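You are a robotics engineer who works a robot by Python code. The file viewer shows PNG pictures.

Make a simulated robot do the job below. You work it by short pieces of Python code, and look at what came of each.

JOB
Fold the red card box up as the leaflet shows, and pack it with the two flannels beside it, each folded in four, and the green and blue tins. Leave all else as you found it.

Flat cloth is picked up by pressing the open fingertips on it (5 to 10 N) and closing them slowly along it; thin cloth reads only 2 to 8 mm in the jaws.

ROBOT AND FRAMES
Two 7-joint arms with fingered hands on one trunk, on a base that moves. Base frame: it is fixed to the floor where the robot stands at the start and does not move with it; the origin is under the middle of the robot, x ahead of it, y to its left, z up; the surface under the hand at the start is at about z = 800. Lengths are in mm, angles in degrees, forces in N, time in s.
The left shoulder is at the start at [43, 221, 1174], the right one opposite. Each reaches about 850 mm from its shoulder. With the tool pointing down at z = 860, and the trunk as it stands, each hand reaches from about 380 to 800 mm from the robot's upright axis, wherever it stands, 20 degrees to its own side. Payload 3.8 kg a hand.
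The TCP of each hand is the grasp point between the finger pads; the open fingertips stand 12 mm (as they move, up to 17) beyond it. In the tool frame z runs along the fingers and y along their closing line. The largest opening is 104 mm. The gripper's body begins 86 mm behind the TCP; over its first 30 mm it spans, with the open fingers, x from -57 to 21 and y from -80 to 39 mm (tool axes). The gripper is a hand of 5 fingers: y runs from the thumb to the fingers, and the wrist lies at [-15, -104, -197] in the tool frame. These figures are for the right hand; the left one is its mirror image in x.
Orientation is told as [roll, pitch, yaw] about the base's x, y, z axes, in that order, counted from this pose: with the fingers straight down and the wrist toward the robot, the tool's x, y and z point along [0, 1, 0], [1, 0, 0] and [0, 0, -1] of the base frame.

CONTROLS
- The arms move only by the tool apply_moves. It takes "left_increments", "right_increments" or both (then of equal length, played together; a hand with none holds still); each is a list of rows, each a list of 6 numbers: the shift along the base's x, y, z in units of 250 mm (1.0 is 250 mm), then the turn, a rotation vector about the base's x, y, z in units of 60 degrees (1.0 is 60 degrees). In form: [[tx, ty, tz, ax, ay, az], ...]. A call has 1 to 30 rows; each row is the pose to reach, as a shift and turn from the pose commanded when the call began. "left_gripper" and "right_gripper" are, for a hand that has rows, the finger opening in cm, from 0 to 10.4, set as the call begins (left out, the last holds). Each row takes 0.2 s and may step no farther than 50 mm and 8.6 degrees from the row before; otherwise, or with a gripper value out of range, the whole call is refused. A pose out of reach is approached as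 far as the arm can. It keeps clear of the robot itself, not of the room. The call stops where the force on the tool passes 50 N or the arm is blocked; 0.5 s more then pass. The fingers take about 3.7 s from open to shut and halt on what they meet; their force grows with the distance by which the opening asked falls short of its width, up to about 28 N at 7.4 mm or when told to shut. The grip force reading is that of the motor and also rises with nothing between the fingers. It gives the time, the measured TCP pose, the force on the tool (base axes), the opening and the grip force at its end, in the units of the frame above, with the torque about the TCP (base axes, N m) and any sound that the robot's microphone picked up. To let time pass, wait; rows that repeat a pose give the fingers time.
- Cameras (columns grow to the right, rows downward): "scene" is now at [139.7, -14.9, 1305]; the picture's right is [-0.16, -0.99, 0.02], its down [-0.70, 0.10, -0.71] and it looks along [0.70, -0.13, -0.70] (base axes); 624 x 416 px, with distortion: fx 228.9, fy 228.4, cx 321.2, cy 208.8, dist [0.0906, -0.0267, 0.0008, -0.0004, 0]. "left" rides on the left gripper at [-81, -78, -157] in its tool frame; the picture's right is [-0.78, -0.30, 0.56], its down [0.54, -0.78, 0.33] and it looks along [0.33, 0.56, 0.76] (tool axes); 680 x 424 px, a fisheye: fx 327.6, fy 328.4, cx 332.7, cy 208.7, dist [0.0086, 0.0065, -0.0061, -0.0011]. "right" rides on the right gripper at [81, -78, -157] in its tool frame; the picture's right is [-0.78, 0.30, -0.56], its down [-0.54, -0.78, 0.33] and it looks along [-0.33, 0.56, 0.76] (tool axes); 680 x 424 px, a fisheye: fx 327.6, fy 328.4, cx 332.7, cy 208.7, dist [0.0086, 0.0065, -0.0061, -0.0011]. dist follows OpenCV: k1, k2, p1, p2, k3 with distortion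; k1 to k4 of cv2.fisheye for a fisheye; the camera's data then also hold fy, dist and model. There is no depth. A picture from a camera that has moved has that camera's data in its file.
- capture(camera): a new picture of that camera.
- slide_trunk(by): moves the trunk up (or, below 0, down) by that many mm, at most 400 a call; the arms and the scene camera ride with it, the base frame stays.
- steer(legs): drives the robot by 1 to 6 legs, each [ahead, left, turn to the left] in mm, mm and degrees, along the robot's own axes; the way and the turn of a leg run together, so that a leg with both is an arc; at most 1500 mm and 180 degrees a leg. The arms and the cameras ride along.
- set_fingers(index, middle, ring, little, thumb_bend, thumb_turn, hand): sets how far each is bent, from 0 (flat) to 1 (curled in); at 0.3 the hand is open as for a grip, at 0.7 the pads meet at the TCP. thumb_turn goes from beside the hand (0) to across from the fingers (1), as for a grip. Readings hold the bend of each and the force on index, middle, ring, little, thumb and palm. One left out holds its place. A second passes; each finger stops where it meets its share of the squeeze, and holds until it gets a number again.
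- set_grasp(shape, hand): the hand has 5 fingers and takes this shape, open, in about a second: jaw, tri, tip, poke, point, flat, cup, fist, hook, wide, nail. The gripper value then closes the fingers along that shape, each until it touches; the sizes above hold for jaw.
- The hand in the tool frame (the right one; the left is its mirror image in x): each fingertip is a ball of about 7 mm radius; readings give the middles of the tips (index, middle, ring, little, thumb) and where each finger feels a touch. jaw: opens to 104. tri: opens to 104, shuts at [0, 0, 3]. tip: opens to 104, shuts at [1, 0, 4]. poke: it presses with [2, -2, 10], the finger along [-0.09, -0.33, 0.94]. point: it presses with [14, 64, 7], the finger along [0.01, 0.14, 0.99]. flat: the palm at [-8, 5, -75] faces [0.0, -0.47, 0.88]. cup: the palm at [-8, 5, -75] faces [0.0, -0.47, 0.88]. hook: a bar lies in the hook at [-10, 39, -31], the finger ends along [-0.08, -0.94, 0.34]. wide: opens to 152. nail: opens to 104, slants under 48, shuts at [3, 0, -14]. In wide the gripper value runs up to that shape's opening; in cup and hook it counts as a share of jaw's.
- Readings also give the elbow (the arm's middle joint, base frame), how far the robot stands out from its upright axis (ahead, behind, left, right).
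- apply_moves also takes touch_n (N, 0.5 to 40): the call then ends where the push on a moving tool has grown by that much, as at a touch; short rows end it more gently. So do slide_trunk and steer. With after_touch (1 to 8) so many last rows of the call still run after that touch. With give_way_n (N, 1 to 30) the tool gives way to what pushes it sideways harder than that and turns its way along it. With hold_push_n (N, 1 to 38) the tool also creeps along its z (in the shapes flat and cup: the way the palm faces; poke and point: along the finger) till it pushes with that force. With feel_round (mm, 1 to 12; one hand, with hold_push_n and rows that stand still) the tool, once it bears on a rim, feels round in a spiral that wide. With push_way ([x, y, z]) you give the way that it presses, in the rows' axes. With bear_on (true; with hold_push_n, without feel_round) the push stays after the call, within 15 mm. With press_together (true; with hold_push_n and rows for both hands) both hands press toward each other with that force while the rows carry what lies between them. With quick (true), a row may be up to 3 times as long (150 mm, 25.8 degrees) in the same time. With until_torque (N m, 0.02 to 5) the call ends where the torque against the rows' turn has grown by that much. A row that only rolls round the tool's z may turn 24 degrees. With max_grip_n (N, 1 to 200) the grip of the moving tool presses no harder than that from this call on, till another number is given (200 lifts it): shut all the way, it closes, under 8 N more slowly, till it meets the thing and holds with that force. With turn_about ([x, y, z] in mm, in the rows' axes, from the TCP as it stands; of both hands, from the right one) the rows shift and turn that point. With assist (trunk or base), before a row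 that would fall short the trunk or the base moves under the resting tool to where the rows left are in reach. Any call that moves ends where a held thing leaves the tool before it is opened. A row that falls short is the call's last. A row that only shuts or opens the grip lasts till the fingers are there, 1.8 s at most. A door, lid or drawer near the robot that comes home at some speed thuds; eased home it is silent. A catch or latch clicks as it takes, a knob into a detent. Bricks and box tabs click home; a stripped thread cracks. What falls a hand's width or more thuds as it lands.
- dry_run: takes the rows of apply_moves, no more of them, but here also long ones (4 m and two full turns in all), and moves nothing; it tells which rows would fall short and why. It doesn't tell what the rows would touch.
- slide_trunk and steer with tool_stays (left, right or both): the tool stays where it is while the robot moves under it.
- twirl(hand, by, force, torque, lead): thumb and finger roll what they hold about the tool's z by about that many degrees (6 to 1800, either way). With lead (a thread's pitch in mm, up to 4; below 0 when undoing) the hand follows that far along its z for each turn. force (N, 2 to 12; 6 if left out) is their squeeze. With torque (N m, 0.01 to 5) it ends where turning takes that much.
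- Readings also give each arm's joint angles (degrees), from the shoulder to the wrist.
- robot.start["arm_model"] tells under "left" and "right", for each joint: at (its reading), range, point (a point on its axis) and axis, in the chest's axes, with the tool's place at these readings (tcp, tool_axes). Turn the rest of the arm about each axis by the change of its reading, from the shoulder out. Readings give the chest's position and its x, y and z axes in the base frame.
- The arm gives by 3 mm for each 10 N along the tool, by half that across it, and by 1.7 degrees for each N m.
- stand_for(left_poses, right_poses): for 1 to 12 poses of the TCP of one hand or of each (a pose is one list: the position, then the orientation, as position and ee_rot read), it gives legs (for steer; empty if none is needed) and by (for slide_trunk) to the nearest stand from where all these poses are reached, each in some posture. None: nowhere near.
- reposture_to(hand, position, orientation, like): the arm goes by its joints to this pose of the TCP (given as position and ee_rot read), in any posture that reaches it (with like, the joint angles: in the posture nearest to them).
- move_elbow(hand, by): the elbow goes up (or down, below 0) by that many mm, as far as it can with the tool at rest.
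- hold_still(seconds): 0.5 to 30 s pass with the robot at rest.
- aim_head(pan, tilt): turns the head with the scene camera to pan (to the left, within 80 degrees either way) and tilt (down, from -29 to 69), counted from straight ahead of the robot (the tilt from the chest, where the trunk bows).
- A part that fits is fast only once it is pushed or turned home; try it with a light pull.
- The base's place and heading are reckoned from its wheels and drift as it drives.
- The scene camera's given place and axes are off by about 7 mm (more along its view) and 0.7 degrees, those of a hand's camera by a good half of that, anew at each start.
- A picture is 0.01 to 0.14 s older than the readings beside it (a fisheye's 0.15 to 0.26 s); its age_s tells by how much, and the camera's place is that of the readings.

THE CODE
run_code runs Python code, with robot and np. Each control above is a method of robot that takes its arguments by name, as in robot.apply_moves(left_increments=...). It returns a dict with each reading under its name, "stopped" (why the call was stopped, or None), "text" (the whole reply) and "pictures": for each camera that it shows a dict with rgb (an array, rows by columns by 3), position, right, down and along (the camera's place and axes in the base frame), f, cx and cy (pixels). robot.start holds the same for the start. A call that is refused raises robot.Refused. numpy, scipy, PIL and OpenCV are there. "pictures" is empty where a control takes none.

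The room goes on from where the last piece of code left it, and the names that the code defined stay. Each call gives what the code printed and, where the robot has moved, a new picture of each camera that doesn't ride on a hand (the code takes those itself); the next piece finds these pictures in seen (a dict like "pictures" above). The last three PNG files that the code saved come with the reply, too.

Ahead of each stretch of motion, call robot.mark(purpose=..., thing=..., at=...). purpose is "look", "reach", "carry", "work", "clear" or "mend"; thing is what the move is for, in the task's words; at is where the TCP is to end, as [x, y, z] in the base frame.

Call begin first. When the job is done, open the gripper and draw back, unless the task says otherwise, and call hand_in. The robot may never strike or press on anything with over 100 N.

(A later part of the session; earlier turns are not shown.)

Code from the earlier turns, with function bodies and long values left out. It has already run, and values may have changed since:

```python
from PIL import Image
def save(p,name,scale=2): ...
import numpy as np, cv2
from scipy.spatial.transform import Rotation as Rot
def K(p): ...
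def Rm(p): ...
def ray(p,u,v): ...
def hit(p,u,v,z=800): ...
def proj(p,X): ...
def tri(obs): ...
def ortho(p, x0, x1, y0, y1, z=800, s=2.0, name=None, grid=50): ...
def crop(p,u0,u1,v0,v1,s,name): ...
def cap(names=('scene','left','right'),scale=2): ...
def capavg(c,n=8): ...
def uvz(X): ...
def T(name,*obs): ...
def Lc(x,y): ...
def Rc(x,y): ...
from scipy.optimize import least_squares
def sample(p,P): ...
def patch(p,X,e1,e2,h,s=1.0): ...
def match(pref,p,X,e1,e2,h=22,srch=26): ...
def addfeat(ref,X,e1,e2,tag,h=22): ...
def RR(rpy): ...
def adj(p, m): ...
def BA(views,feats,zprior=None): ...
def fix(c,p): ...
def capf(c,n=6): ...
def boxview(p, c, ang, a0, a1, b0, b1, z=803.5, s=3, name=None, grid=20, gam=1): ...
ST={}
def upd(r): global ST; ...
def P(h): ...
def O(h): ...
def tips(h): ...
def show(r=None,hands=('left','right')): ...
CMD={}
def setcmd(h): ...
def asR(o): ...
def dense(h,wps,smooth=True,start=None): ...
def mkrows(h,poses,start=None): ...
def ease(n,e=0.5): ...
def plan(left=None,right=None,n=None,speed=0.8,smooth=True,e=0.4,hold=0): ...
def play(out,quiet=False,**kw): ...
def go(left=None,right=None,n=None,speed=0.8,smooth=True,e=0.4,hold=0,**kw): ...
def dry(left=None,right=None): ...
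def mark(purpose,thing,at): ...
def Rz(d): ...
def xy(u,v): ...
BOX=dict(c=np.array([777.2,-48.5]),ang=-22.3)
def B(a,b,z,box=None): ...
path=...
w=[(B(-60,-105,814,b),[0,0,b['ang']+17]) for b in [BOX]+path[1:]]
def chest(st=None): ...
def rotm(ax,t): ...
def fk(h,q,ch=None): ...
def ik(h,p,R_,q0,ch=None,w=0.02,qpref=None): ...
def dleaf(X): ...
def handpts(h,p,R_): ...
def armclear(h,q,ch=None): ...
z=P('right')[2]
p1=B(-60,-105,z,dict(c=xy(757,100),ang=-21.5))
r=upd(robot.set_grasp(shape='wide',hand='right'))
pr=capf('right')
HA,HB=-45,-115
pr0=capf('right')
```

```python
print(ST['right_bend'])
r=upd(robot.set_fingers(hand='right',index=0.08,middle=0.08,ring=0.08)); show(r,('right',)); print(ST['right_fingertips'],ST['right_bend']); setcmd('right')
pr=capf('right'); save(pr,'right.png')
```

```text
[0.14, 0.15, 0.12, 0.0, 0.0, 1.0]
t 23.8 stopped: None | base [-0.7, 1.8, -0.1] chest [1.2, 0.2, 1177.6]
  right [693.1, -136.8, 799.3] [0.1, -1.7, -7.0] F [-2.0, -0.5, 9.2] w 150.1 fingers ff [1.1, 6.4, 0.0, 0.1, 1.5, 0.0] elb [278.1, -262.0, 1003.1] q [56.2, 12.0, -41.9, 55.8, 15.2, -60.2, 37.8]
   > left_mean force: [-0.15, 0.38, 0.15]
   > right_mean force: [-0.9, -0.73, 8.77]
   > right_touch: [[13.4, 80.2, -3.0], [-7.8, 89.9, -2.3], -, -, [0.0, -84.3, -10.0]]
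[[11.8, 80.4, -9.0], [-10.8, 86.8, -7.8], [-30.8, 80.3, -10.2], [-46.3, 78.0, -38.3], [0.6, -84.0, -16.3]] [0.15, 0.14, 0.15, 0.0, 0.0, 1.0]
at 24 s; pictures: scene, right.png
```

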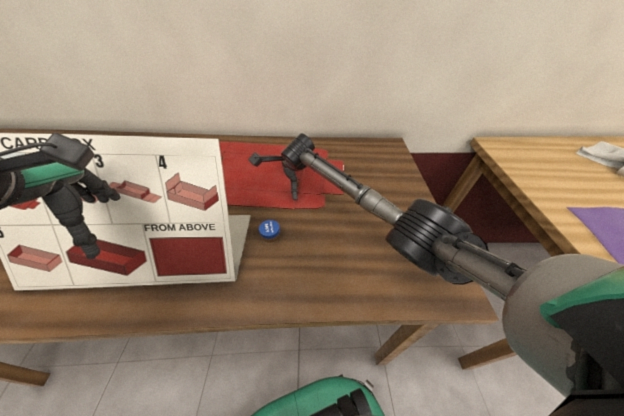

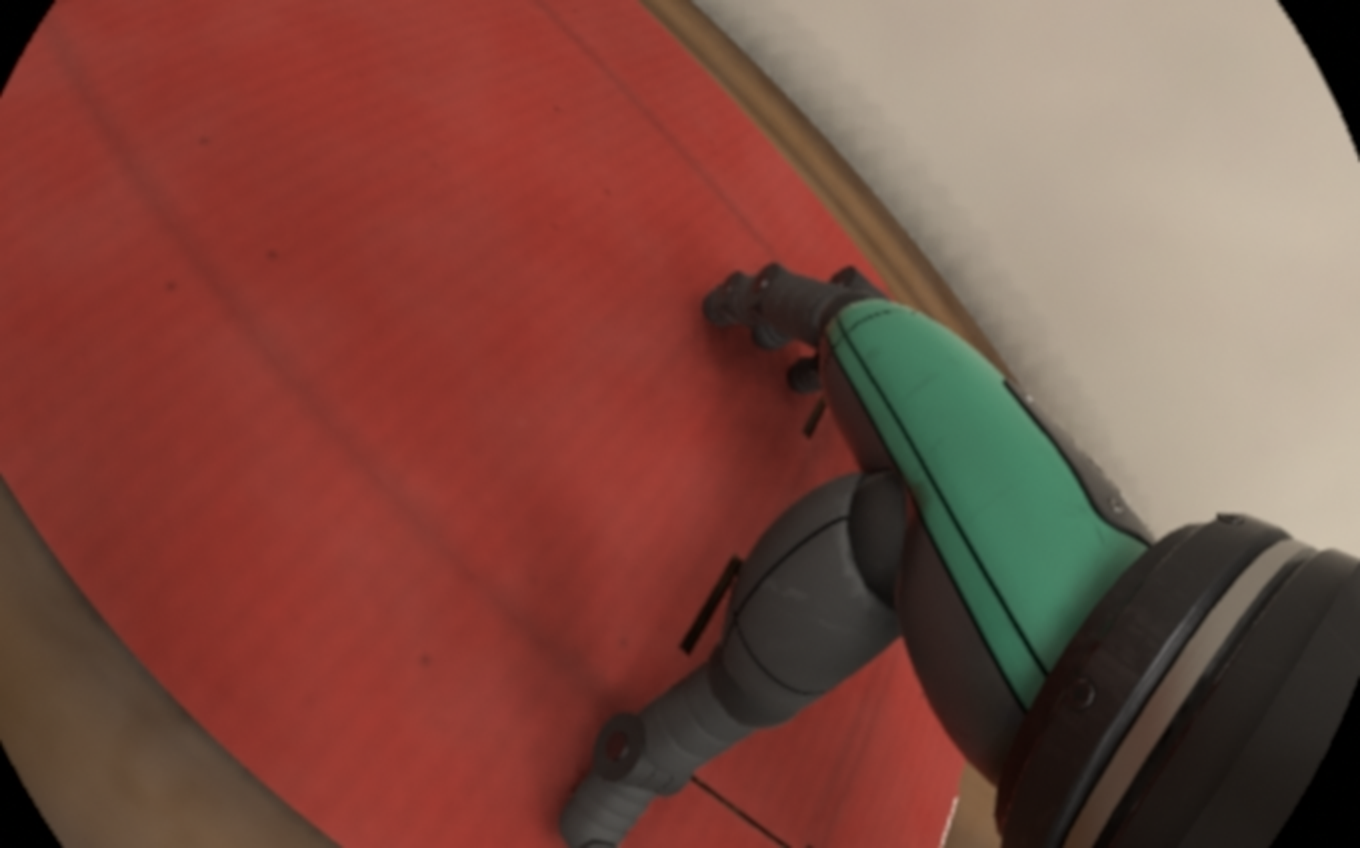

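```python
go(right=[(P('right')+[0,0,7],[0,0,-7.3])],n=2,quiet=True)
r=upd(robot.set_fingers(hand='right',index=0.04,middle=0.04,ring=0.04)); print(ST['right_fingertips'],ST['right_bend']); setcmd('right')
tp=np.array(ST['right_fingertips']); zf=tp[:3,2].max(); yf=tp[np.argmax(tp[:3,2]),1]
pitch=np.degrees(np.arctan2(tp[4,2]-zf,yf-tp[4,1])); print('pitch',pitch)
Rt=Rz(-7.3)@RR([0,pitch,0]); zc=804.3+6.5-(Rt@tp[4])[2]; print(zc)
go(right=[(np.array([*P('right')[:2],zc]),Rt)],n=2,hold=4,hold_push_n=8)
print(ST['right_fingertips'])
pr0=capf('right'); save(pr0,'right.png')
```

```text
[[11.3, 93.2, -20.3], [-10.5, 101.1, -13.9], [-32.4, 93.4, -18.4], [-46.3, 78.0, -38.3], [0.6, -84.0, -16.3]] [0.05, 0.04, 0.04, 0.0, 0.0, 1.0]
pitch -0.7428534074995936
795.5904194398152
t 27.8 stopped: None | base [-0.7, 1.8, -0.1] chest [2.4, 0.5, 1177.6]
  right [692.6, -135.6, 795.8] [0.3, -0.4, -7.5] F [2.5, -0.7, 8.7] w 162.0 fingers ff [0.0, 1.4, 0.0, 0.0, 7.1, 0.0] elb [280.0, -258.1, 1005.0] q [56.8, 11.1, -41.6, 54.3, 15.6, -60.8, 37.5]
   > left_mean force: [-0.21, 0.03, -0.03]
   > right_mean force: [2.56, -0.52, 9.02]
   > right_touch: [-, [-9.7, 100.9, -7.9], -, -, [0.1, -84.8, -11.2]]
   > right joints allow a turn about the tool's z of: [40.0, -50.0]
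[[11.3, 92.1, -18.8], [-10.5, 101.1, -13.9], [-32.4, 93.4, -18.4], [-46.3, 78.0, -38.3], [-0.3, -84.7, -17.2]]
at 28 s; pictures: scene, right.png
```

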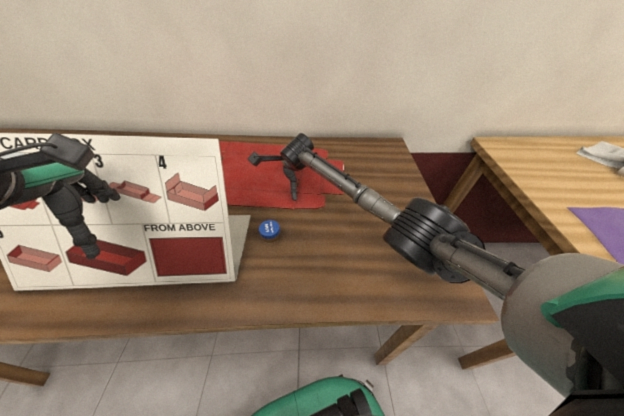

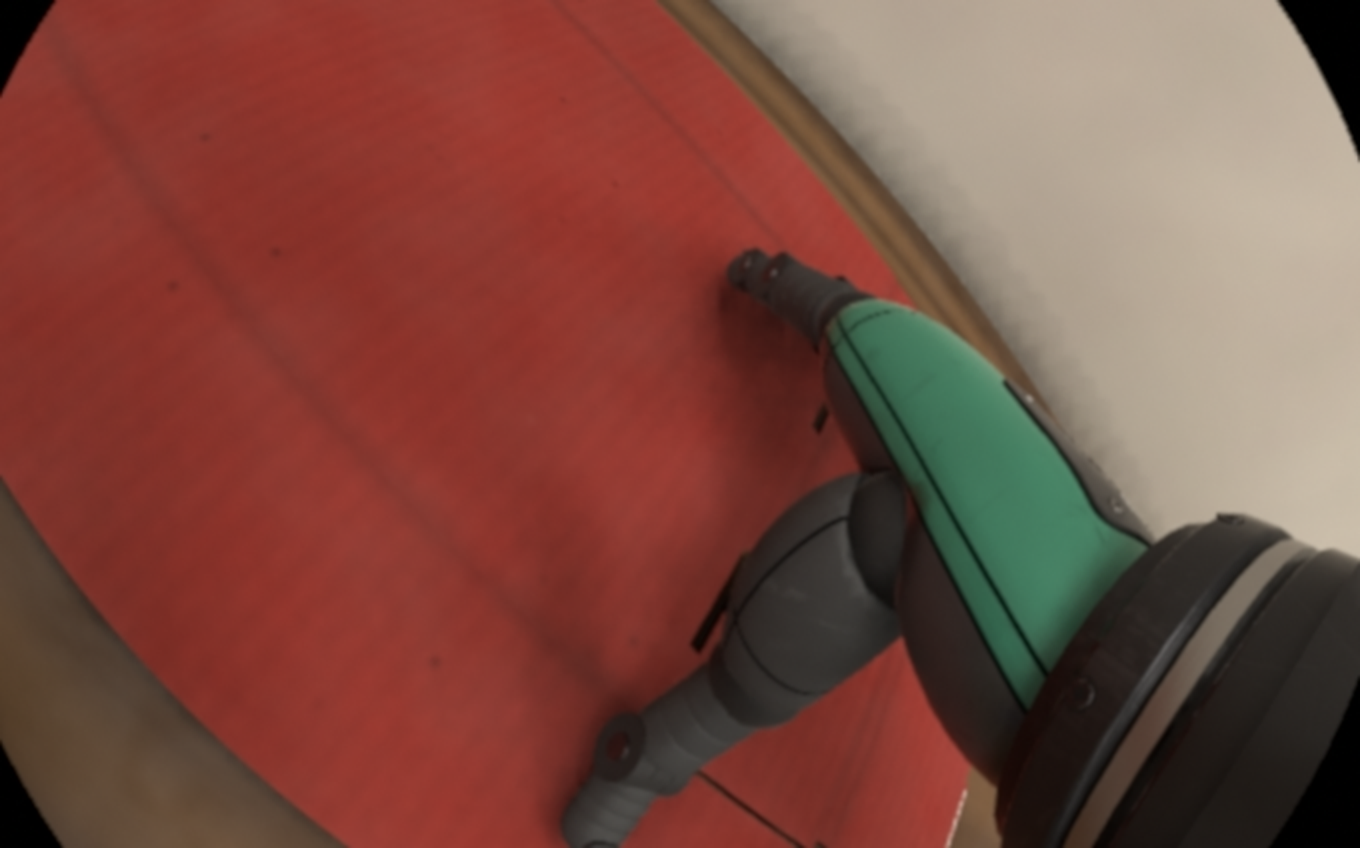

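```python
def dragto(boxes,n=None,push=8,speed=0.55,dp=0):
    global BOX
    p0,R_=CMD['right']; c0=np.array([*BOX['c'],0]); wps=[]
    for b in boxes:
        Rd=Rz(b['ang']-BOX['ang']); wps.append((Rd@(p0-c0)+np.array([*b['c'],0]),Rd@Rot.from_euler('y',dp,degrees=True).as_matrix()@R_))
    r=go(right=wps,n=n,speed=speed,hold_push_n=push); BOX=dict(boxes[-1]); return r
mark('carry','red card box blank',B(HA,HB,796,path[-1]))
dragto([dict(c=xy(758,90),ang=-21.5)],n=6,dp=1.3)
pr=capf('right')
boxview(pr,BOX['c'],BOX['ang'],-180,180,-310,160,s=2.5,name='o1.png');
```

```text
t 29.5 stopped: None | base [-0.7, 1.8, -0.1] chest [2.3, 1.0, 1177.6]
  right [667.5, -224.6, 795.3] [0.0, 0.5, -6.3] F [1.0, 2.8, 7.3] w 162.0 fingers ff [0.0, 2.7, 0.0, 0.0, 4.7, 0.0] elb [248.9, -322.8, 991.0] q [50.0, 23.8, -36.8, 66.2, 23.2, -61.9, 29.8]
   > right_touch: [-, [-13.9, 102.0, -11.7], -, -, [0.8, -84.4, -11.2]]
   > right joints allow a turn about the tool's z of: [70.0, -60.0]
at 30 s; pictures: scene, o1.png
```

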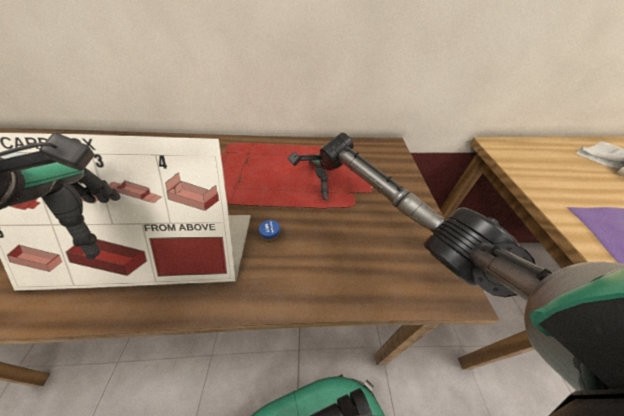

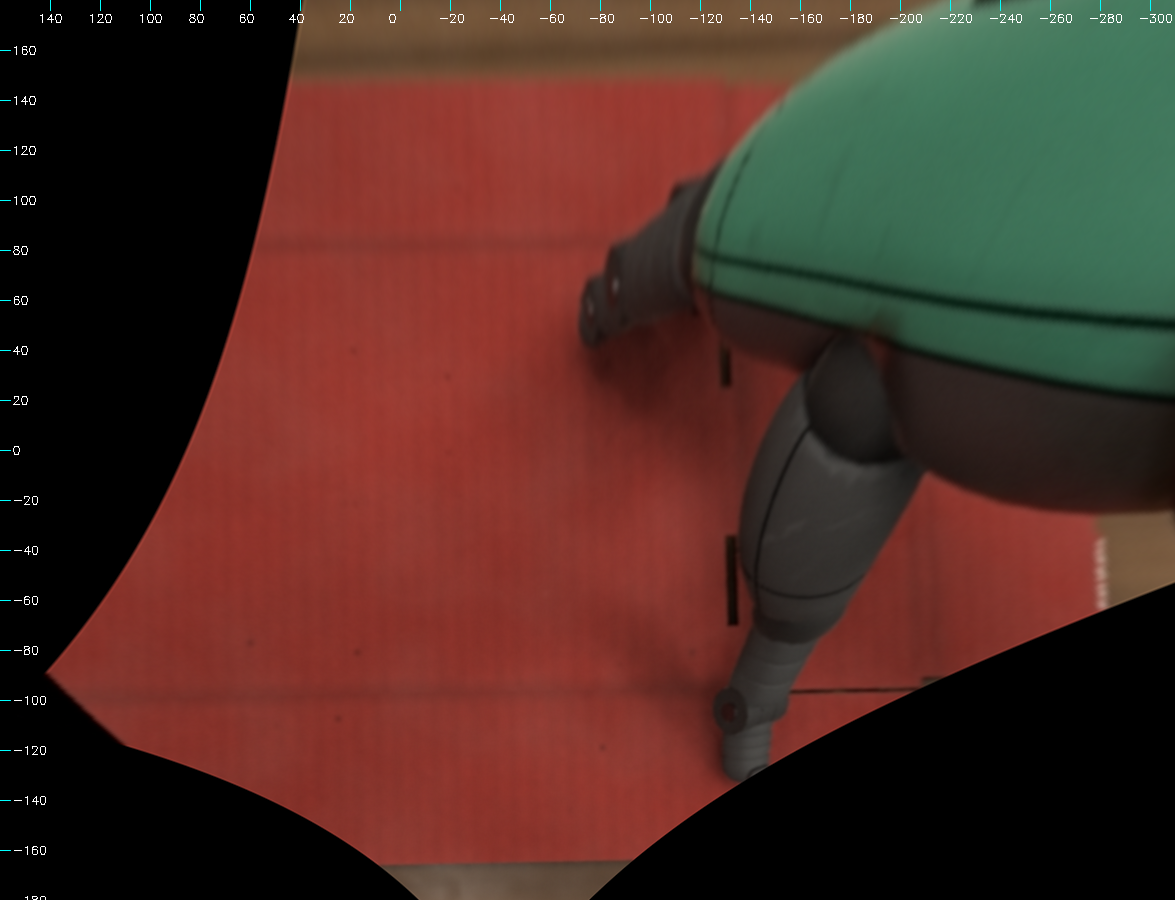

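```python
half=[(160,141),(154,205),(142,228),(95,228),(93,212),(87,285),(62,289)]
OUT=np.array(half+[(-a,b) for a,b in half[::-1]]+[(-a,-b) for a,b in half]+[(a,-b) for a,b in half[::-1]],float)
def outline(b): return np.array([B(a,bb,803.5,b) for a,bb in OUT])
TINB=np.array([504.2,-35.8])
def clear(b):
    poly=outline(b)[:,:2].astype(np.float32)
    return [round(-cv2.pointPolygonTest(poly,tuple(map(float,q)),True)-r_) for q,r_ in((TINB,27),(xy(562,178),0))]
pp=[BOX,dict(c=xy(755,-110),ang=-19),dict(c=xy(715,-245),ang=-13),dict(c=xy(600,-262),ang=-5),dict(c=xy(485,-245),ang=0)]
for i in range(4):
    print([clear(dict(c=pp[i]['c']*(1-s)+pp[i+1]['c']*s,ang=pp[i]['ang']*(1-s)+pp[i+1]['ang']*s)) for s in np.linspace(0,1,5)])
dragto(pp[1:3],speed=0.5)
ps=capf('scene')
boxview(ps,BOX['c'],BOX['ang'],-300,220,-330,450,s=1.8,name='o1.png');
```

```text
[[80, 42], [82, 44], [84, 47], [85, 55], [89, 81]]
[[89, 81], [86, 102], [90, 108], [105, 125], [114, 152]]
[[114, 152], [91, 150], [79, 152], [75, 152], [75, 149]]
[[75, 149], [65, 140], [53, 134], [42, 136], [35, 147]]
t 32.8 stopped: None | base [-0.7, 1.8, -0.1] chest [2.3, 1.3, 1177.6]
  right [541.8, -544.9, 796.3] [-0.4, -0.7, 2.1] F [1.4, 1.7, 7.8] w 161.8 fingers ff [0.1, 3.0, 0.0, 0.1, 4.5, 0.0] elb [124.1, -465.0, 1032.1] q [26.5, 58.1, -14.3, 66.1, 71.1, -49.4, -20.0]
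   > right_touch: [-, [-11.6, 101.0, -10.2], -, -, [0.8, -84.2, -10.9]]
   > right joints allow a turn about the tool's z of: [120.0, -40.0]
at 33 s; pictures: scene, o1.png
```

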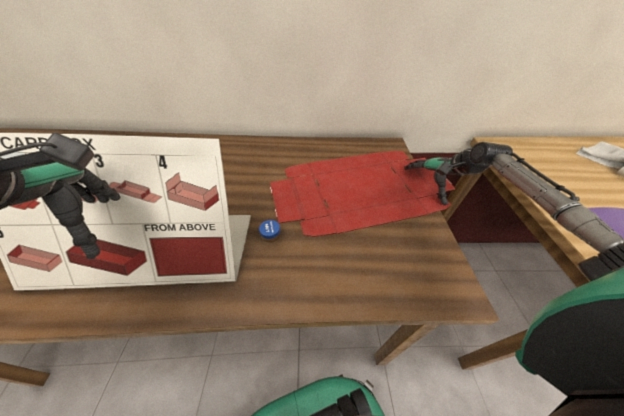

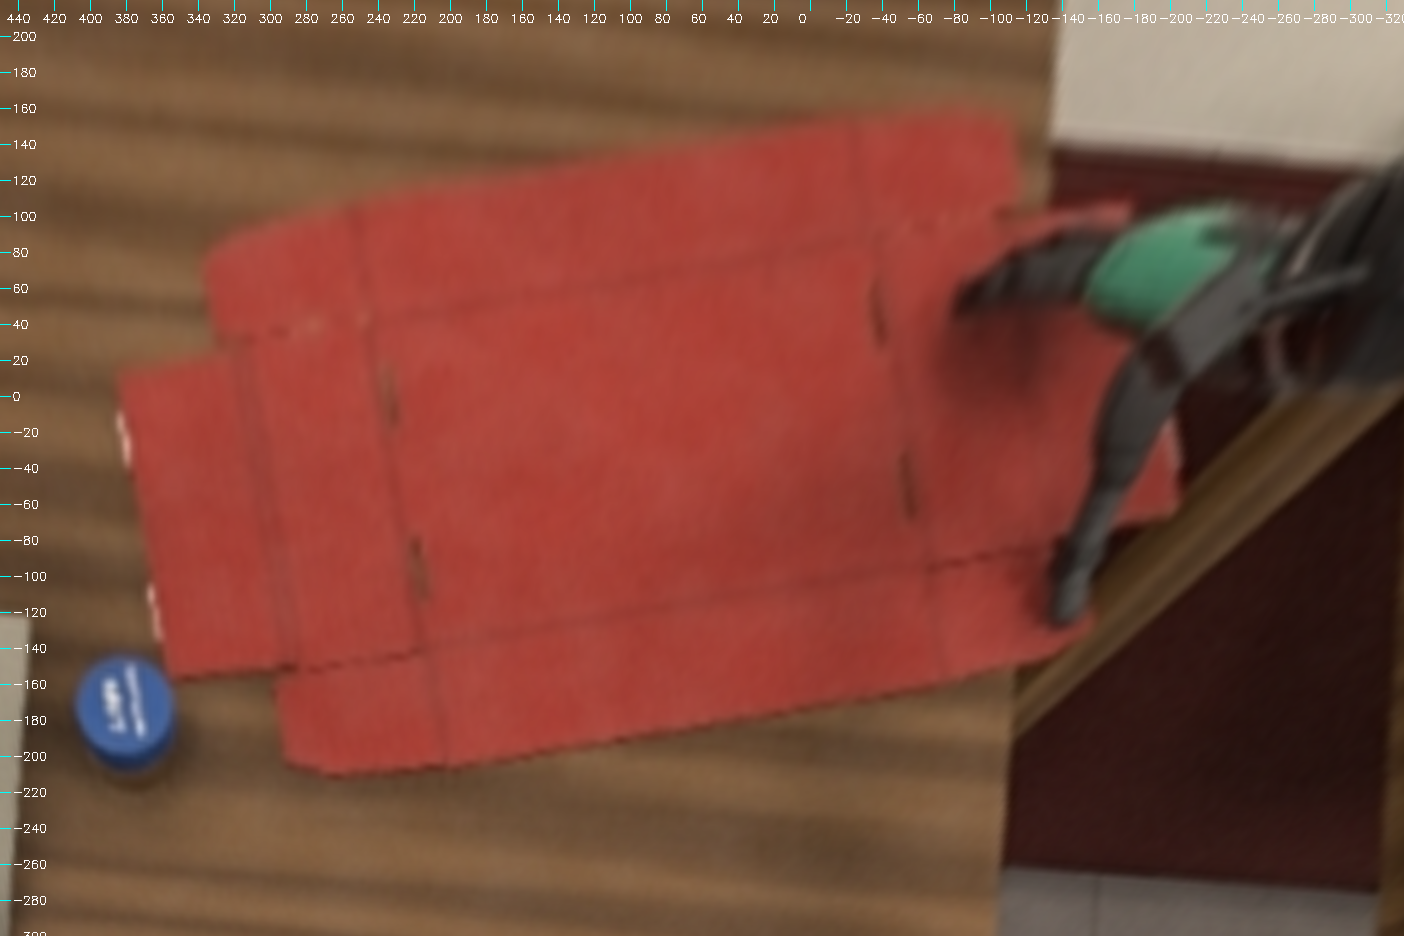

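```python
ZT=801.0; ZC=804.0; ZH=803.0
def boxmodel(b):
    # returns dict of polygons (base frame). s: +1 far / -1 near ; e: +1 left / -1 right
    g=lambda k: np.radians(b.get(k,0.))
    out={}
    out['floor']=np.array([[92,144,0],[92,-144,0],[-92,-144,0],[-92,144,0.]])
    for s,sn in((1,'F'),(-1,'N')):
        t=g(sn); up=np.array([s*np.cos(t),0,np.sin(t)]); nin=np.array([-s*np.sin(t),0,np.cos(t)]); o=np.array([s*92.,0,0]); eb=np.array([0,1.,0])
        out[sn]=np.array([o+141*eb,o+141*eb+68*up,o-141*eb+68*up,o-141*eb])
        for e,en in((1,'L'),(-1,'R')):
            f=g(sn+en); d=e*eb*np.cos(f)+nin*np.sin(f); oo=o+e*141*eb
            out[sn+en]=np.array([oo+x*d+y*up for x,y in[(0,3),(0,66),(64,61),(87,49),(87,6),(80,3)]])
    ea=np.array([1.,0,0])
    for e,en in((1,'L'),(-1,'R')):
        t=g(en); d=lambda t:np.array([0,e*np.cos(t),np.sin(t)]); o=np.array([0,e*144.,0]); o1=o+68*d(t)
        out[en]=np.array([o+93.5*ea,o1+93.5*ea,o1-93.5*ea,o-93.5*ea])
        ti=g('I'+en); ts=np.radians(b['S'+en]) if 'S'+en in b else ti/2
        o2=o1+7*d(t+ts); o3=o2+66*d(t+ti); o4=o2+70*d(t+ti)
        out['I'+en]=np.array([o2+89*ea,o3+87*ea,o3-87*ea,o2-89*ea])
        for s in(1,-1):
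            out['tab%s%d'%(en,s)]=np.array([o3+s*33*ea,o4+s*35*ea,o4+s*62*ea,o3+s*64*ea])
            out['slot%s%d'%(en,s)]=np.array([[s*31,e*135.5,0],[s*67,e*135.5,0],[s*67,e*139.5,0],[s*31,e*139.5,0]])
    Rb=Rz(b['ang']); t=np.array([b['c'][0],b['c'][1],b.get('z',ZC)])
    return {k:v@Rb.T+t for k,v in out.items()}
def overlay(p,b,name,s=3,pad=25,draw=True,extra=None,gam=0.8,roi=None):
    M=boxmodel(b); H,W=p['rgb'].shape[:2]
    uv=np.vstack([proj(p,v) for v in M.values()])
    u0,v0=np.clip(uv.min(0)-pad,0,[W,H]).astype(int); u1,v1=np.clip(uv.max(0)+pad,0,[W,H]).astype(int)
    if roi: u0,u1,v0,v1=roi
    s=s or max(1,int(min(1500/(u1-u0),1100/(v1-v0))))
    im=cv2.resize(p['rgb'][v0:v1,u0:u1],None,fx=s,fy=s,interpolation=cv2.INTER_CUBIC)
    im=(255*(im/255.)**gam).astype(np.uint8)
    if draw:
        for k,v in M.items():
            pts=np.vstack([v[i]+np.linspace(0,1,12)[:,None]*(v[(i+1)%len(v)]-v[i]) for i in range(len(v))])
            q=((proj(p,pts)-[u0,v0]+0.5)*s-0.5)
            cv2.polylines(im,[np.round(q*8).astype(np.int32)],True,(0,255,255),1,cv2.LINE_AA,3)
    if extra is not None:
        for q in (proj(p,extra)-[u0,v0]+0.5)*s-0.5: cv2.circle(im,(int(q[0]),int(q[1])),3,(255,255,0),-1)
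    Image.fromarray(im).save(name); print(name,'origin',u0,v0,'scale',s); p['_o']=(u0,v0,s)
def px(p,x,y): u0,v0,s=p['_o']; return (p,u0+(x+0.5)/s-0.5,v0+(y+0.5)/s-0.5)
def redness(p):
    f=p['rgb'].astype(np.float32)+4; return cv2.GaussianBlur(f[...,0]/(f[...,1]+f[...,2])*2,(0,0),0.6)
def fitflat(pl,b,keys=('x','y','ang'),edges=None,it=4,rng=(14,7,4,3)):
    # silhouette edges of flat panels against non-red surroundings
    b=dict(b)
    if edges is None: edges=[(OUT[i],OUT[(i+1)%len(OUT)]) for i in range(len(OUT))]
    pts=[];ns=[]
    for e0,e1 in edges:
        l=np.linalg.norm(e1-e0)
        if l<25: continue
        d=(e1-e0)/l; n=np.array([d[1],-d[0]]); 
        if n@((e0+e1)/2)<0: n=-n
        for t in np.arange(6,l-5,6): pts.append(e0+d*t); ns.append(n)
    pts=np.array(pts);ns=np.array(ns)
    for k in range(it):
        A=[];y=[]
        for p in pl:
            rd=redness(p); g=p['rgb'].astype(np.float32).mean(2)
            ts=np.arange(-rng[k]-4,rng[k]+4.01,0.5)
            Q=pts[:,None,:]+ts[None,:,None]*ns[:,None,:]
            X=np.concatenate([Q,np.zeros(Q.shape[:2]+(1,))],2)@Rz(b['ang']).T+[*b['c'],ZC-1]
            uv=proj(p,X.reshape(-1,3)).astype(np.float32).reshape(len(pts),-1,2)
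            v=cv2.remap(rd,uv[...,0],uv[...,1],cv2.INTER_LINEAR); gv=cv2.remap(g,uv[...,0],uv[...,1],cv2.INTER_LINEAR)
            for i in range(len(pts)):
                hi,lo=v[i,:4].mean(),v[i,-4:].mean()
                if hi<2.2 or lo>1.95 or lo<1.3 or gv[i].min()<30: continue
                j=np.where(v[i]<(hi+lo)/2)[0][0]
                if j==0: continue
                t=ts[j-1]+0.5*(v[i,j-1]-(hi+lo)/2)/(v[i,j-1]-v[i,j])
                A.append([ns[i,0],ns[i,1],pts[i,0]*ns[i,1]-pts[i,1]*ns[i,0],1]); y.append(t)
        A=np.array(A);y=np.array(y)
        s=least_squares(lambda x:np.r_[A@x-y,x[3]*1.0],np.zeros(4),loss='soft_l1',f_scale=0.7).x
        b['c']=b['c']+(Rz(b['ang'])@[s[0],s[1],0])[:2]; b['ang']+=np.degrees(s[2])
    print('fit',b['c'],round(b['ang'],2),'uv',uvz([*b['c'],0]),'n',len(y),'rms',np.median(abs(A@s-y)).round(2),'grow',s[3].round(2))
    return b
BOX=fitflat([ps],dict(c=B(-25,88,0)[:2],ang=-3.3))
overlay(ps,BOX,'o1.png',s=6)
print(clear(BOX), [uvz(t) for t in tips('right')])
for u,v in[(497,320),(404,138),(462,362),(380,360),(594,286)]: print(uvz(hit(ps,u,v,801)),uvz(hit(ps,u,v,0)))
```

```text
fit [ 604.64 -354.76] -3.38 uv [ 682.5 -160.1    0. ] n 191 rms 0.36 grow 0.0
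o1.png origin 245 125 scale 6
[15, 68] [array([ 761.5, -319.5,  816.9]), array([ 777.9, -338.6,  812.4]), array([ 777.9, -359.2,  817.3]), array([ 767.1, -378.1,  835.9]), array([ 597.9, -386.1,  812. ])]
[ 277.8 -366.9  801. ] [ 505.2 -979.6    0. ]
[ 970.4 -376.   801. ] [ 2303.1 -1003.4     0. ]
[ 208.3 -262.   801. ] [ 324.8 -707.5    0. ]
[ 212.9 -113.2  801. ] [ 336.8 -321.2    0. ]
[ 347.6 -625.1  801. ] [  686.4 -1650.1     0. ]
at 33 s; pictures: o1.png
```

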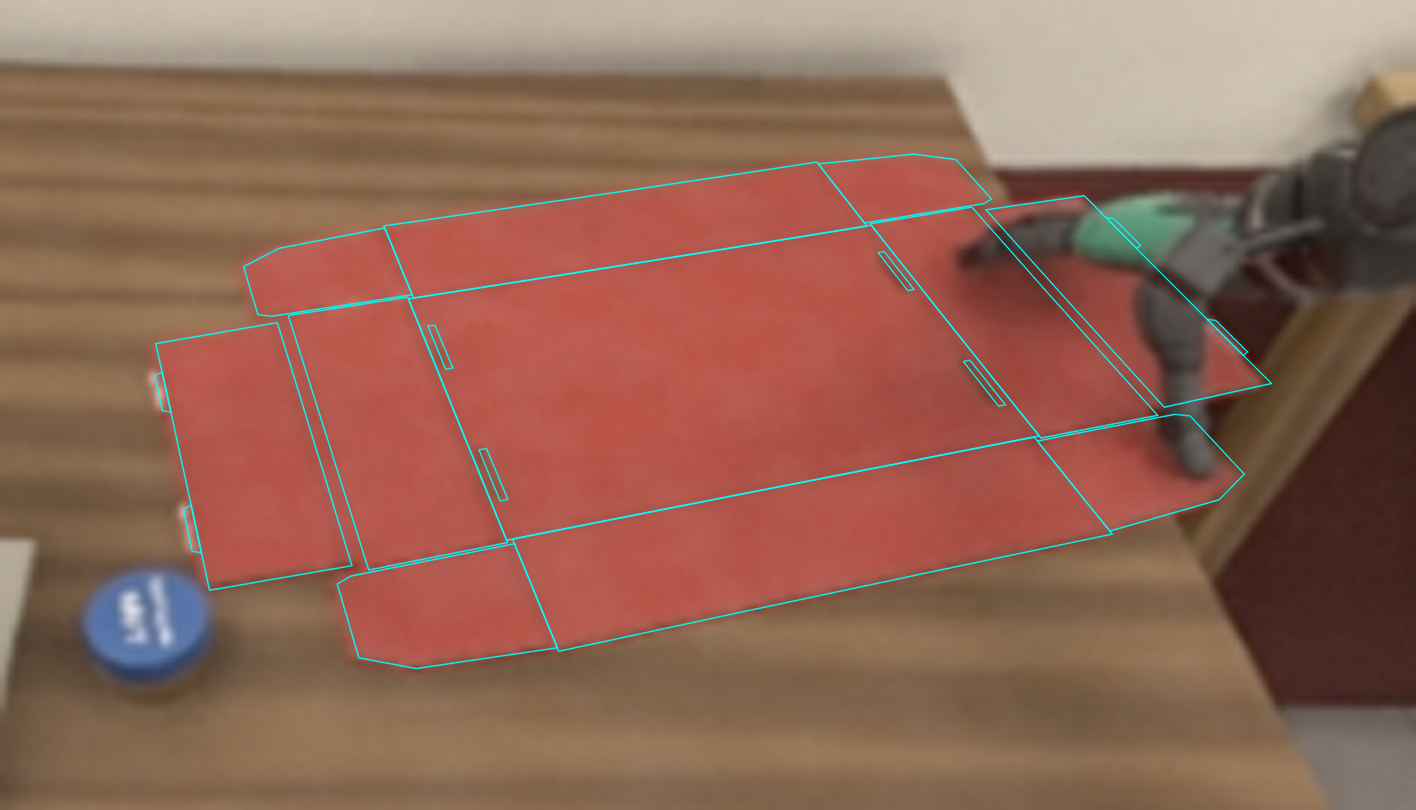

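```python
mark('mend','red card box blank',B(-10,0,796))
Rn=Rz(8-2.1)@Rot.from_euler('y',0.8,degrees=True).as_matrix()@O('right')
setcmd('right')
go(right=[(P('right')+[0,15,14],None),(B(-10,-15,810),Rn),(B(-10,0,799),None)],quiet=True)
go(right=[(B(-10,0,796),None)],n=1,hold=3,hold_push_n=12)
pp=[BOX,dict(c=xy(672,-225),ang=-3.4),dict(c=xy(600,-236),ang=-3.4),dict(c=xy(490,-234),ang=-3.4),dict(c=xy(437,-208),ang=-3.4)]
for i in range(4):
    print([clear(dict(c=pp[i]['c']*(1-s)+pp[i+1]['c']*s,ang=pp[i]['ang']*(1-s)+pp[i+1]['ang']*s)) for s in np.linspace(0,1,5)])
mark('carry','red card box blank',B(-10,0,796,pp[-1]))
dragto(pp[1:3],speed=0.25,push=12)
ps=capf('scene'); BOX=fitflat([ps],BOX); overlay(ps,BOX,'o1.png',s=5); print(clear(BOX))
```

```text
t 35.4 stopped: None | base [-0.7, 1.7, -0.1] chest [1.5, 0.1, 1177.4]
  right [595.7, -356.6, 795.3] [-0.5, -0.1, 3.6] F [-1.2, -5.3, 13.0] w 161.8 fingers ff [0.1, 7.1, 0.0, 0.0, 5.8, 0.0] elb [166.1, -417.9, 994.0] q [34.1, 44.8, -25.4, 81.2, 43.9, -56.4, 9.0]
   > left_mean force: [0.01, 0.0, 0.08]
   > right_mean force: [-1.1, -5.31, 13.97]
   > right_touch: [-, [-6.8, 101.6, -10.8], -, -, [-3.1, -84.7, -10.7]]
   > right joints allow a turn about the tool's z of: [120.0, -70.0]
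[[15, 68], [23, 83], [34, 98], [47, 113], [61, 129]]
[[61, 129], [56, 127], [54, 125], [52, 124], [50, 122]]
[[50, 122], [43, 118], [36, 115], [29, 118], [25, 127]]
[[25, 127], [18, 128], [13, 130], [14, 135], [19, 137]]
t 38.2 stopped: None | base [-0.7, 1.8, -0.1] chest [2.3, 0.7, 1177.5]
  right [497.3, -402.0, 796.0] [-0.6, -0.4, 3.6] F [4.5, -1.3, 12.5] w 161.6 fingers ff [0.0, 7.2, 0.0, 0.0, 5.4, 0.0] elb [72.2, -480.1, 1038.3] q [6.7, 63.7, -11.9, 100.6, 52.2, -48.1, 15.1]
   > right_touch: [-, [-4.0, 100.6, -10.1], -, -, [-1.2, -83.8, -11.2]]
   > right joints allow a turn about the tool's z of: [110.0, -160.0]
fit [ 562.35 -401.06] -29.1 uv [ 655.8 -216.8    0. ] n 9 rms 0.35 grow 0.41
o1.png origin 262 130 scale 5
[80, 119]
at 38 s; pictures: scene, o1.png
```

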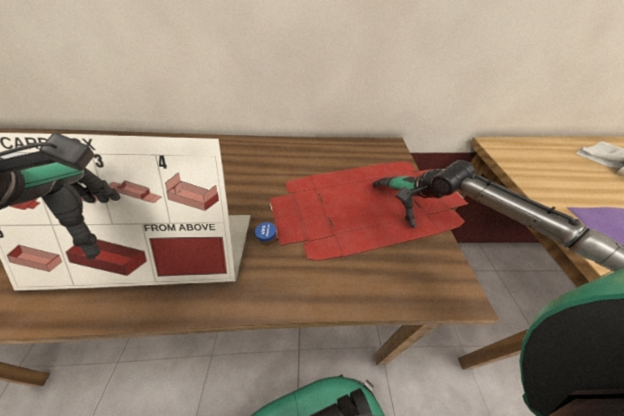

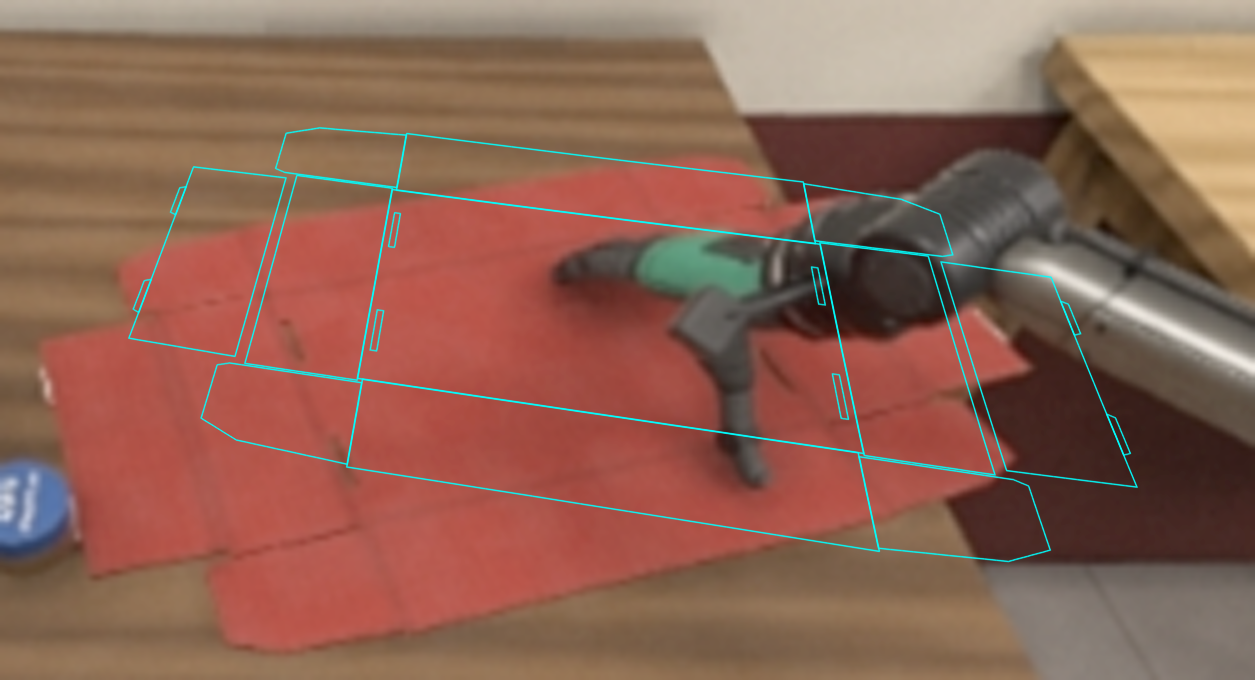

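```python
def fitpts(b,obs,keys,prior=None):
    # obs: list of ((panel,index),(p,u,v))
    def mk(x):
        bb=dict(b); bb['c']=np.array(b['c'],float)
        for k,v in zip(keys,x):
            if k=='x': bb['c'][0]=v
            elif k=='y': bb['c'][1]=v
            else: bb[k]=v
        return bb
    x0=np.array([b['c'][0] if k=='x' else b['c'][1] if k=='y' else b.get(k,ZC if k=='z' else 0.) for k in keys],float)
    def f(x):
        M=boxmodel(mk(x)); return np.concatenate([proj(p,M[n][i])[0]-[u,v] for (n,i),(p,u,v) in obs]+[(x-x0)*0.005])
    s=least_squares(f,x0); print({k:round(v,1) for k,v in zip(keys,s.x)},'res',np.round(s.fun[:-len(keys)],1)); return mk(s.x)
b=fitpts(BOX,[(('IL',1),px(ps,42,345)),(('IL',2),px(ps,92,578)),(('IR',2),px(ps,1032,370))],['x','y','ang'])
BOX=fitflat([ps],b); overlay(ps,BOX,'o1.png',s=6,pad=30); print(clear(BOX))
pr=capf('right'); overlay(pr,BOX,'o2.png',s=2,roi=(0,680,0,424))
print(ST['right_fingertips'],uvz(hit(ps,265,230,834.7)))
```

```text
{'x': np.float64(536.3), 'y': np.float64(-339.8), 'ang': np.float64(-2.7)} res [-0.2 -0.5  0.   0.4  0.2 -0.1]
fit [ 536.83 -340.34] -2.84 uv [ 613.5 -166.4    0. ] n 186 rms 0.31 grow -0.07
o1.png origin 239 130 scale 6
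[-13, 57]
o2.png origin 0 0 scale 2
[[11.0, 91.9, -19.6], [-4.4, 101.0, -15.0], [-31.9, 94.2, -19.6], [-46.3, 78.0, -38.3], [-0.7, -83.7, -17.3]] [483.6 124.4 834.7]
at 38 s; pictures: o1.png, o2.png
```

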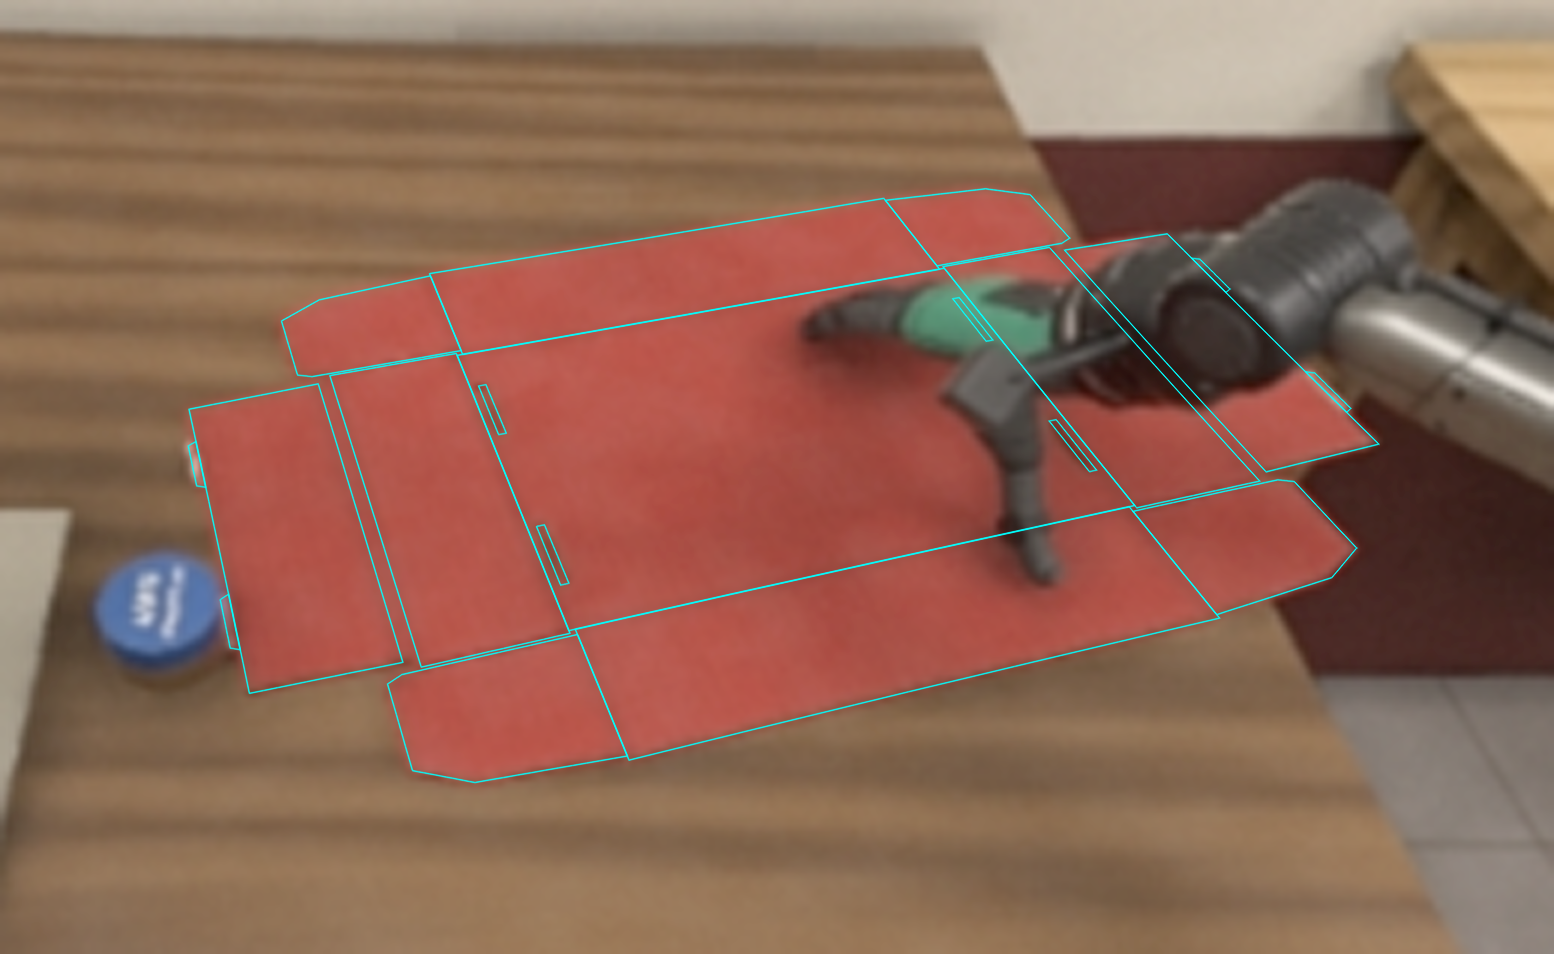

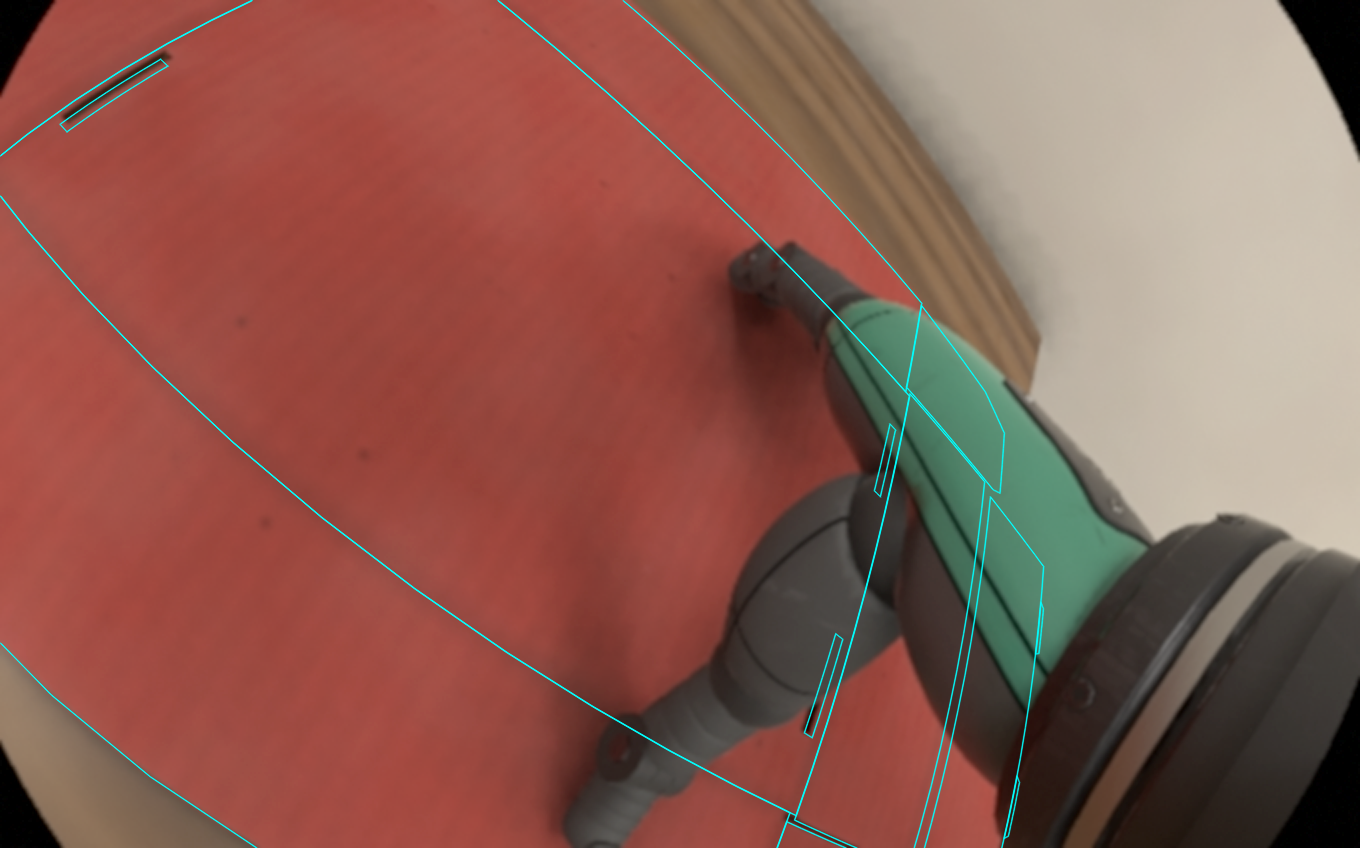

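```python
TINB=hit(ps,265,230,834.7)[:2]
b0=dict(BOX)
dragto([dict(c=BOX['c']+xy(0,-35),ang=BOX['ang'])],n=6,push=10)
print(ST['right_fingertips'],ST['right_moment'])
ps=capf('scene'); BOX=fitflat([ps],dict(c=(b0['c']+BOX['c'])/2,ang=b0['ang']),rng=(22,10,4,3)); overlay(ps,BOX,'o1.png',s=5); print(clear(BOX))
```

```text
t 39.9 stopped: None | base [-0.7, 1.8, -0.1] chest [2.3, 1.1, 1177.4]
  right [484.5, -433.2, 795.8] [-0.6, 0.0, 4.1] F [1.3, 3.2, 8.5] w 161.6 fingers ff [0.0, 3.2, 0.0, 0.0, 5.4, 0.0] elb [61.1, -491.1, 1058.9] q [1.1, 68.4, -8.3, 98.7, 59.4, -43.8, 10.4]
   > right_touch: [-, [-8.1, 103.0, -11.1], -, -, [0.2, -84.1, -10.8]]
   > right joints allow a turn about the tool's z of: [200.0, -130.0]
[[11.0, 91.9, -19.6], [-8.9, 102.7, -17.2], [-31.9, 94.2, -19.6], [-46.3, 78.0, -38.3], [1.4, -84.9, -16.3]] [-0.1, 0.18, 0.03]
fit [ 527.14 -363.11] -3.27 uv [ 610.9 -191.     0. ] n 179 rms 0.33 grow 0.0
o1.png origin 253 136 scale 5
[21, 81]
at 40 s; pictures: scene, o1.png
```

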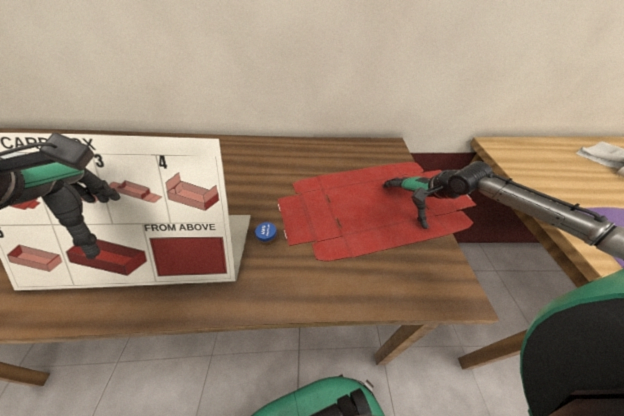

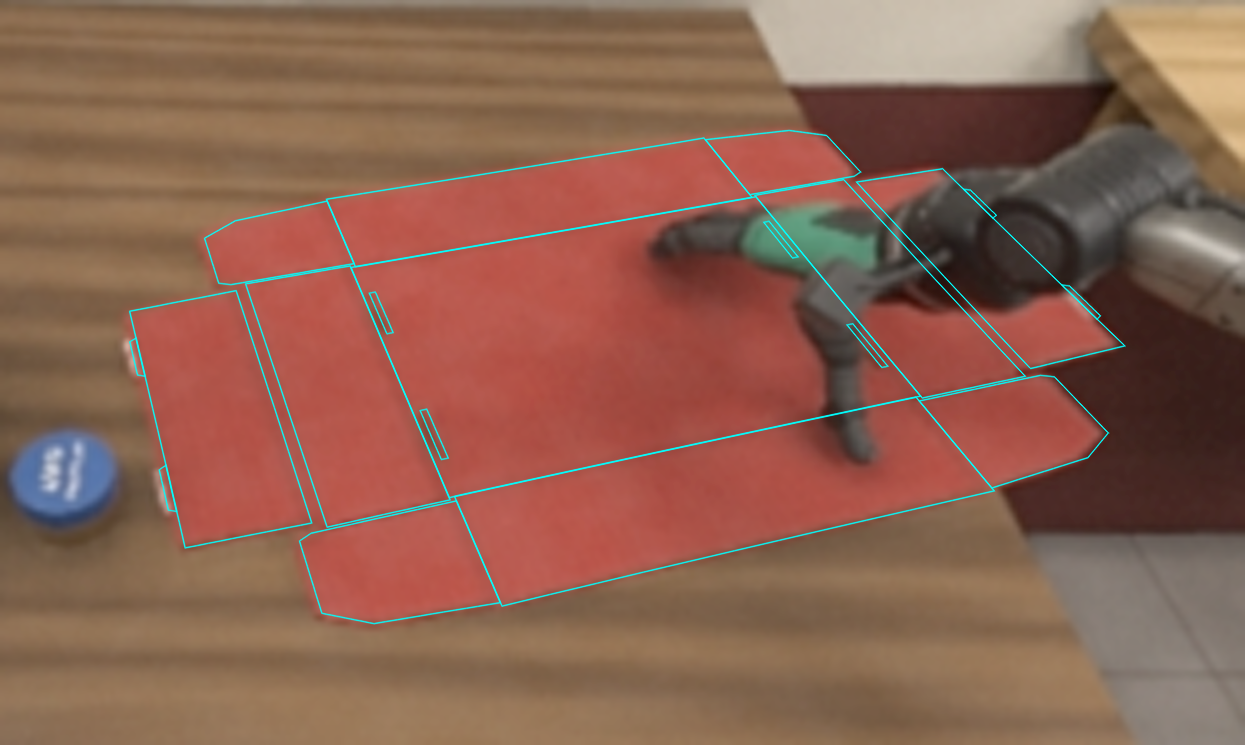

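```python
def leg(tu,tv,ang=-3.3,speed=0.25):
    global BOX,ps
    b0=dict(BOX); dragto([dict(c=xy(tu,tv),ang=ang)],speed=speed,push=9,)
    ps=capf('scene',4)
    cands=[dict(c=b0['c']*(1-s)+BOX['c']*s,ang=ang) for s in np.linspace(0,1,11)]
    rd=redness(ps)>2.1
    def score(b):
        m=np.zeros(rd.shape,np.uint8); cv2.fillPoly(m,[np.round(proj(ps,outline(b))).astype(np.int32)],1); return (rd&(m>0)).sum()-0.5*m.sum()
    BOX=fitflat([ps],max(cands,key=score)); print('clear',clear(BOX))
leg(560,-222)
if clear(BOX)[0]>20 and uvz([*BOX['c'],0])[1]<-208:
    leg(480,uvz([*BOX['c'],0])[1]-3)
overlay(ps,BOX,'o1.png',s=5)
```

```text
t 41.4 stopped: None | base [-0.7, 1.8, -0.1] chest [2.7, 0.8, 1177.5]
  right [427.9, -449.2, 795.9] [-0.8, -0.1, 3.9] F [3.5, 0.4, 10.2] w 161.6 fingers ff [0.0, 5.7, 0.0, 0.0, 4.7, 0.0] elb [11.9, -501.0, 1091.1] q [-32.6, 71.5, 19.0, 107.2, 61.5, -37.9, 11.3]
   > right_touch: [-, [-21.0, 102.5, -11.1], -, -, [-0.4, -84.0, -10.8]]
   > right joints allow a turn about the tool's z of: [110.0, -170.0]
fit [ 481.13 -379.74] -5.13 uv [ 571.9 -220.5    0. ] n 175 rms 0.36 grow -0.07
clear [40, 103]
t 43.4 stopped: None | base [-0.7, 1.8, -0.1] chest [2.7, 0.7, 1177.5]
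  right [341.1, -428.0, 795.5] [-0.6, 0.0, 5.3] F [3.1, -0.7, 9.2] w 161.6 fingers ff [0.0, 5.8, 0.0, 0.0, 3.6, 0.0] elb [-82.8, -464.0, 1066.0] q [-51.0, 52.5, 37.0, 122.4, 57.6, -42.8, 2.3]
   > right_touch: [-, [-22.0, 101.2, -10.7], -, -, [0.6, -84.1, -9.8]]
   > right joints allow a turn about the tool's z of: [260.0, -190.0]
fit [ 400.88 -358.29] -4.79 uv [ 488.9 -223.7    0. ] n 178 rms 0.44 grow -0.27
clear [26, 116]
o1.png origin 262 160 scale 5
at 43 s; pictures: scene, o1.png
```

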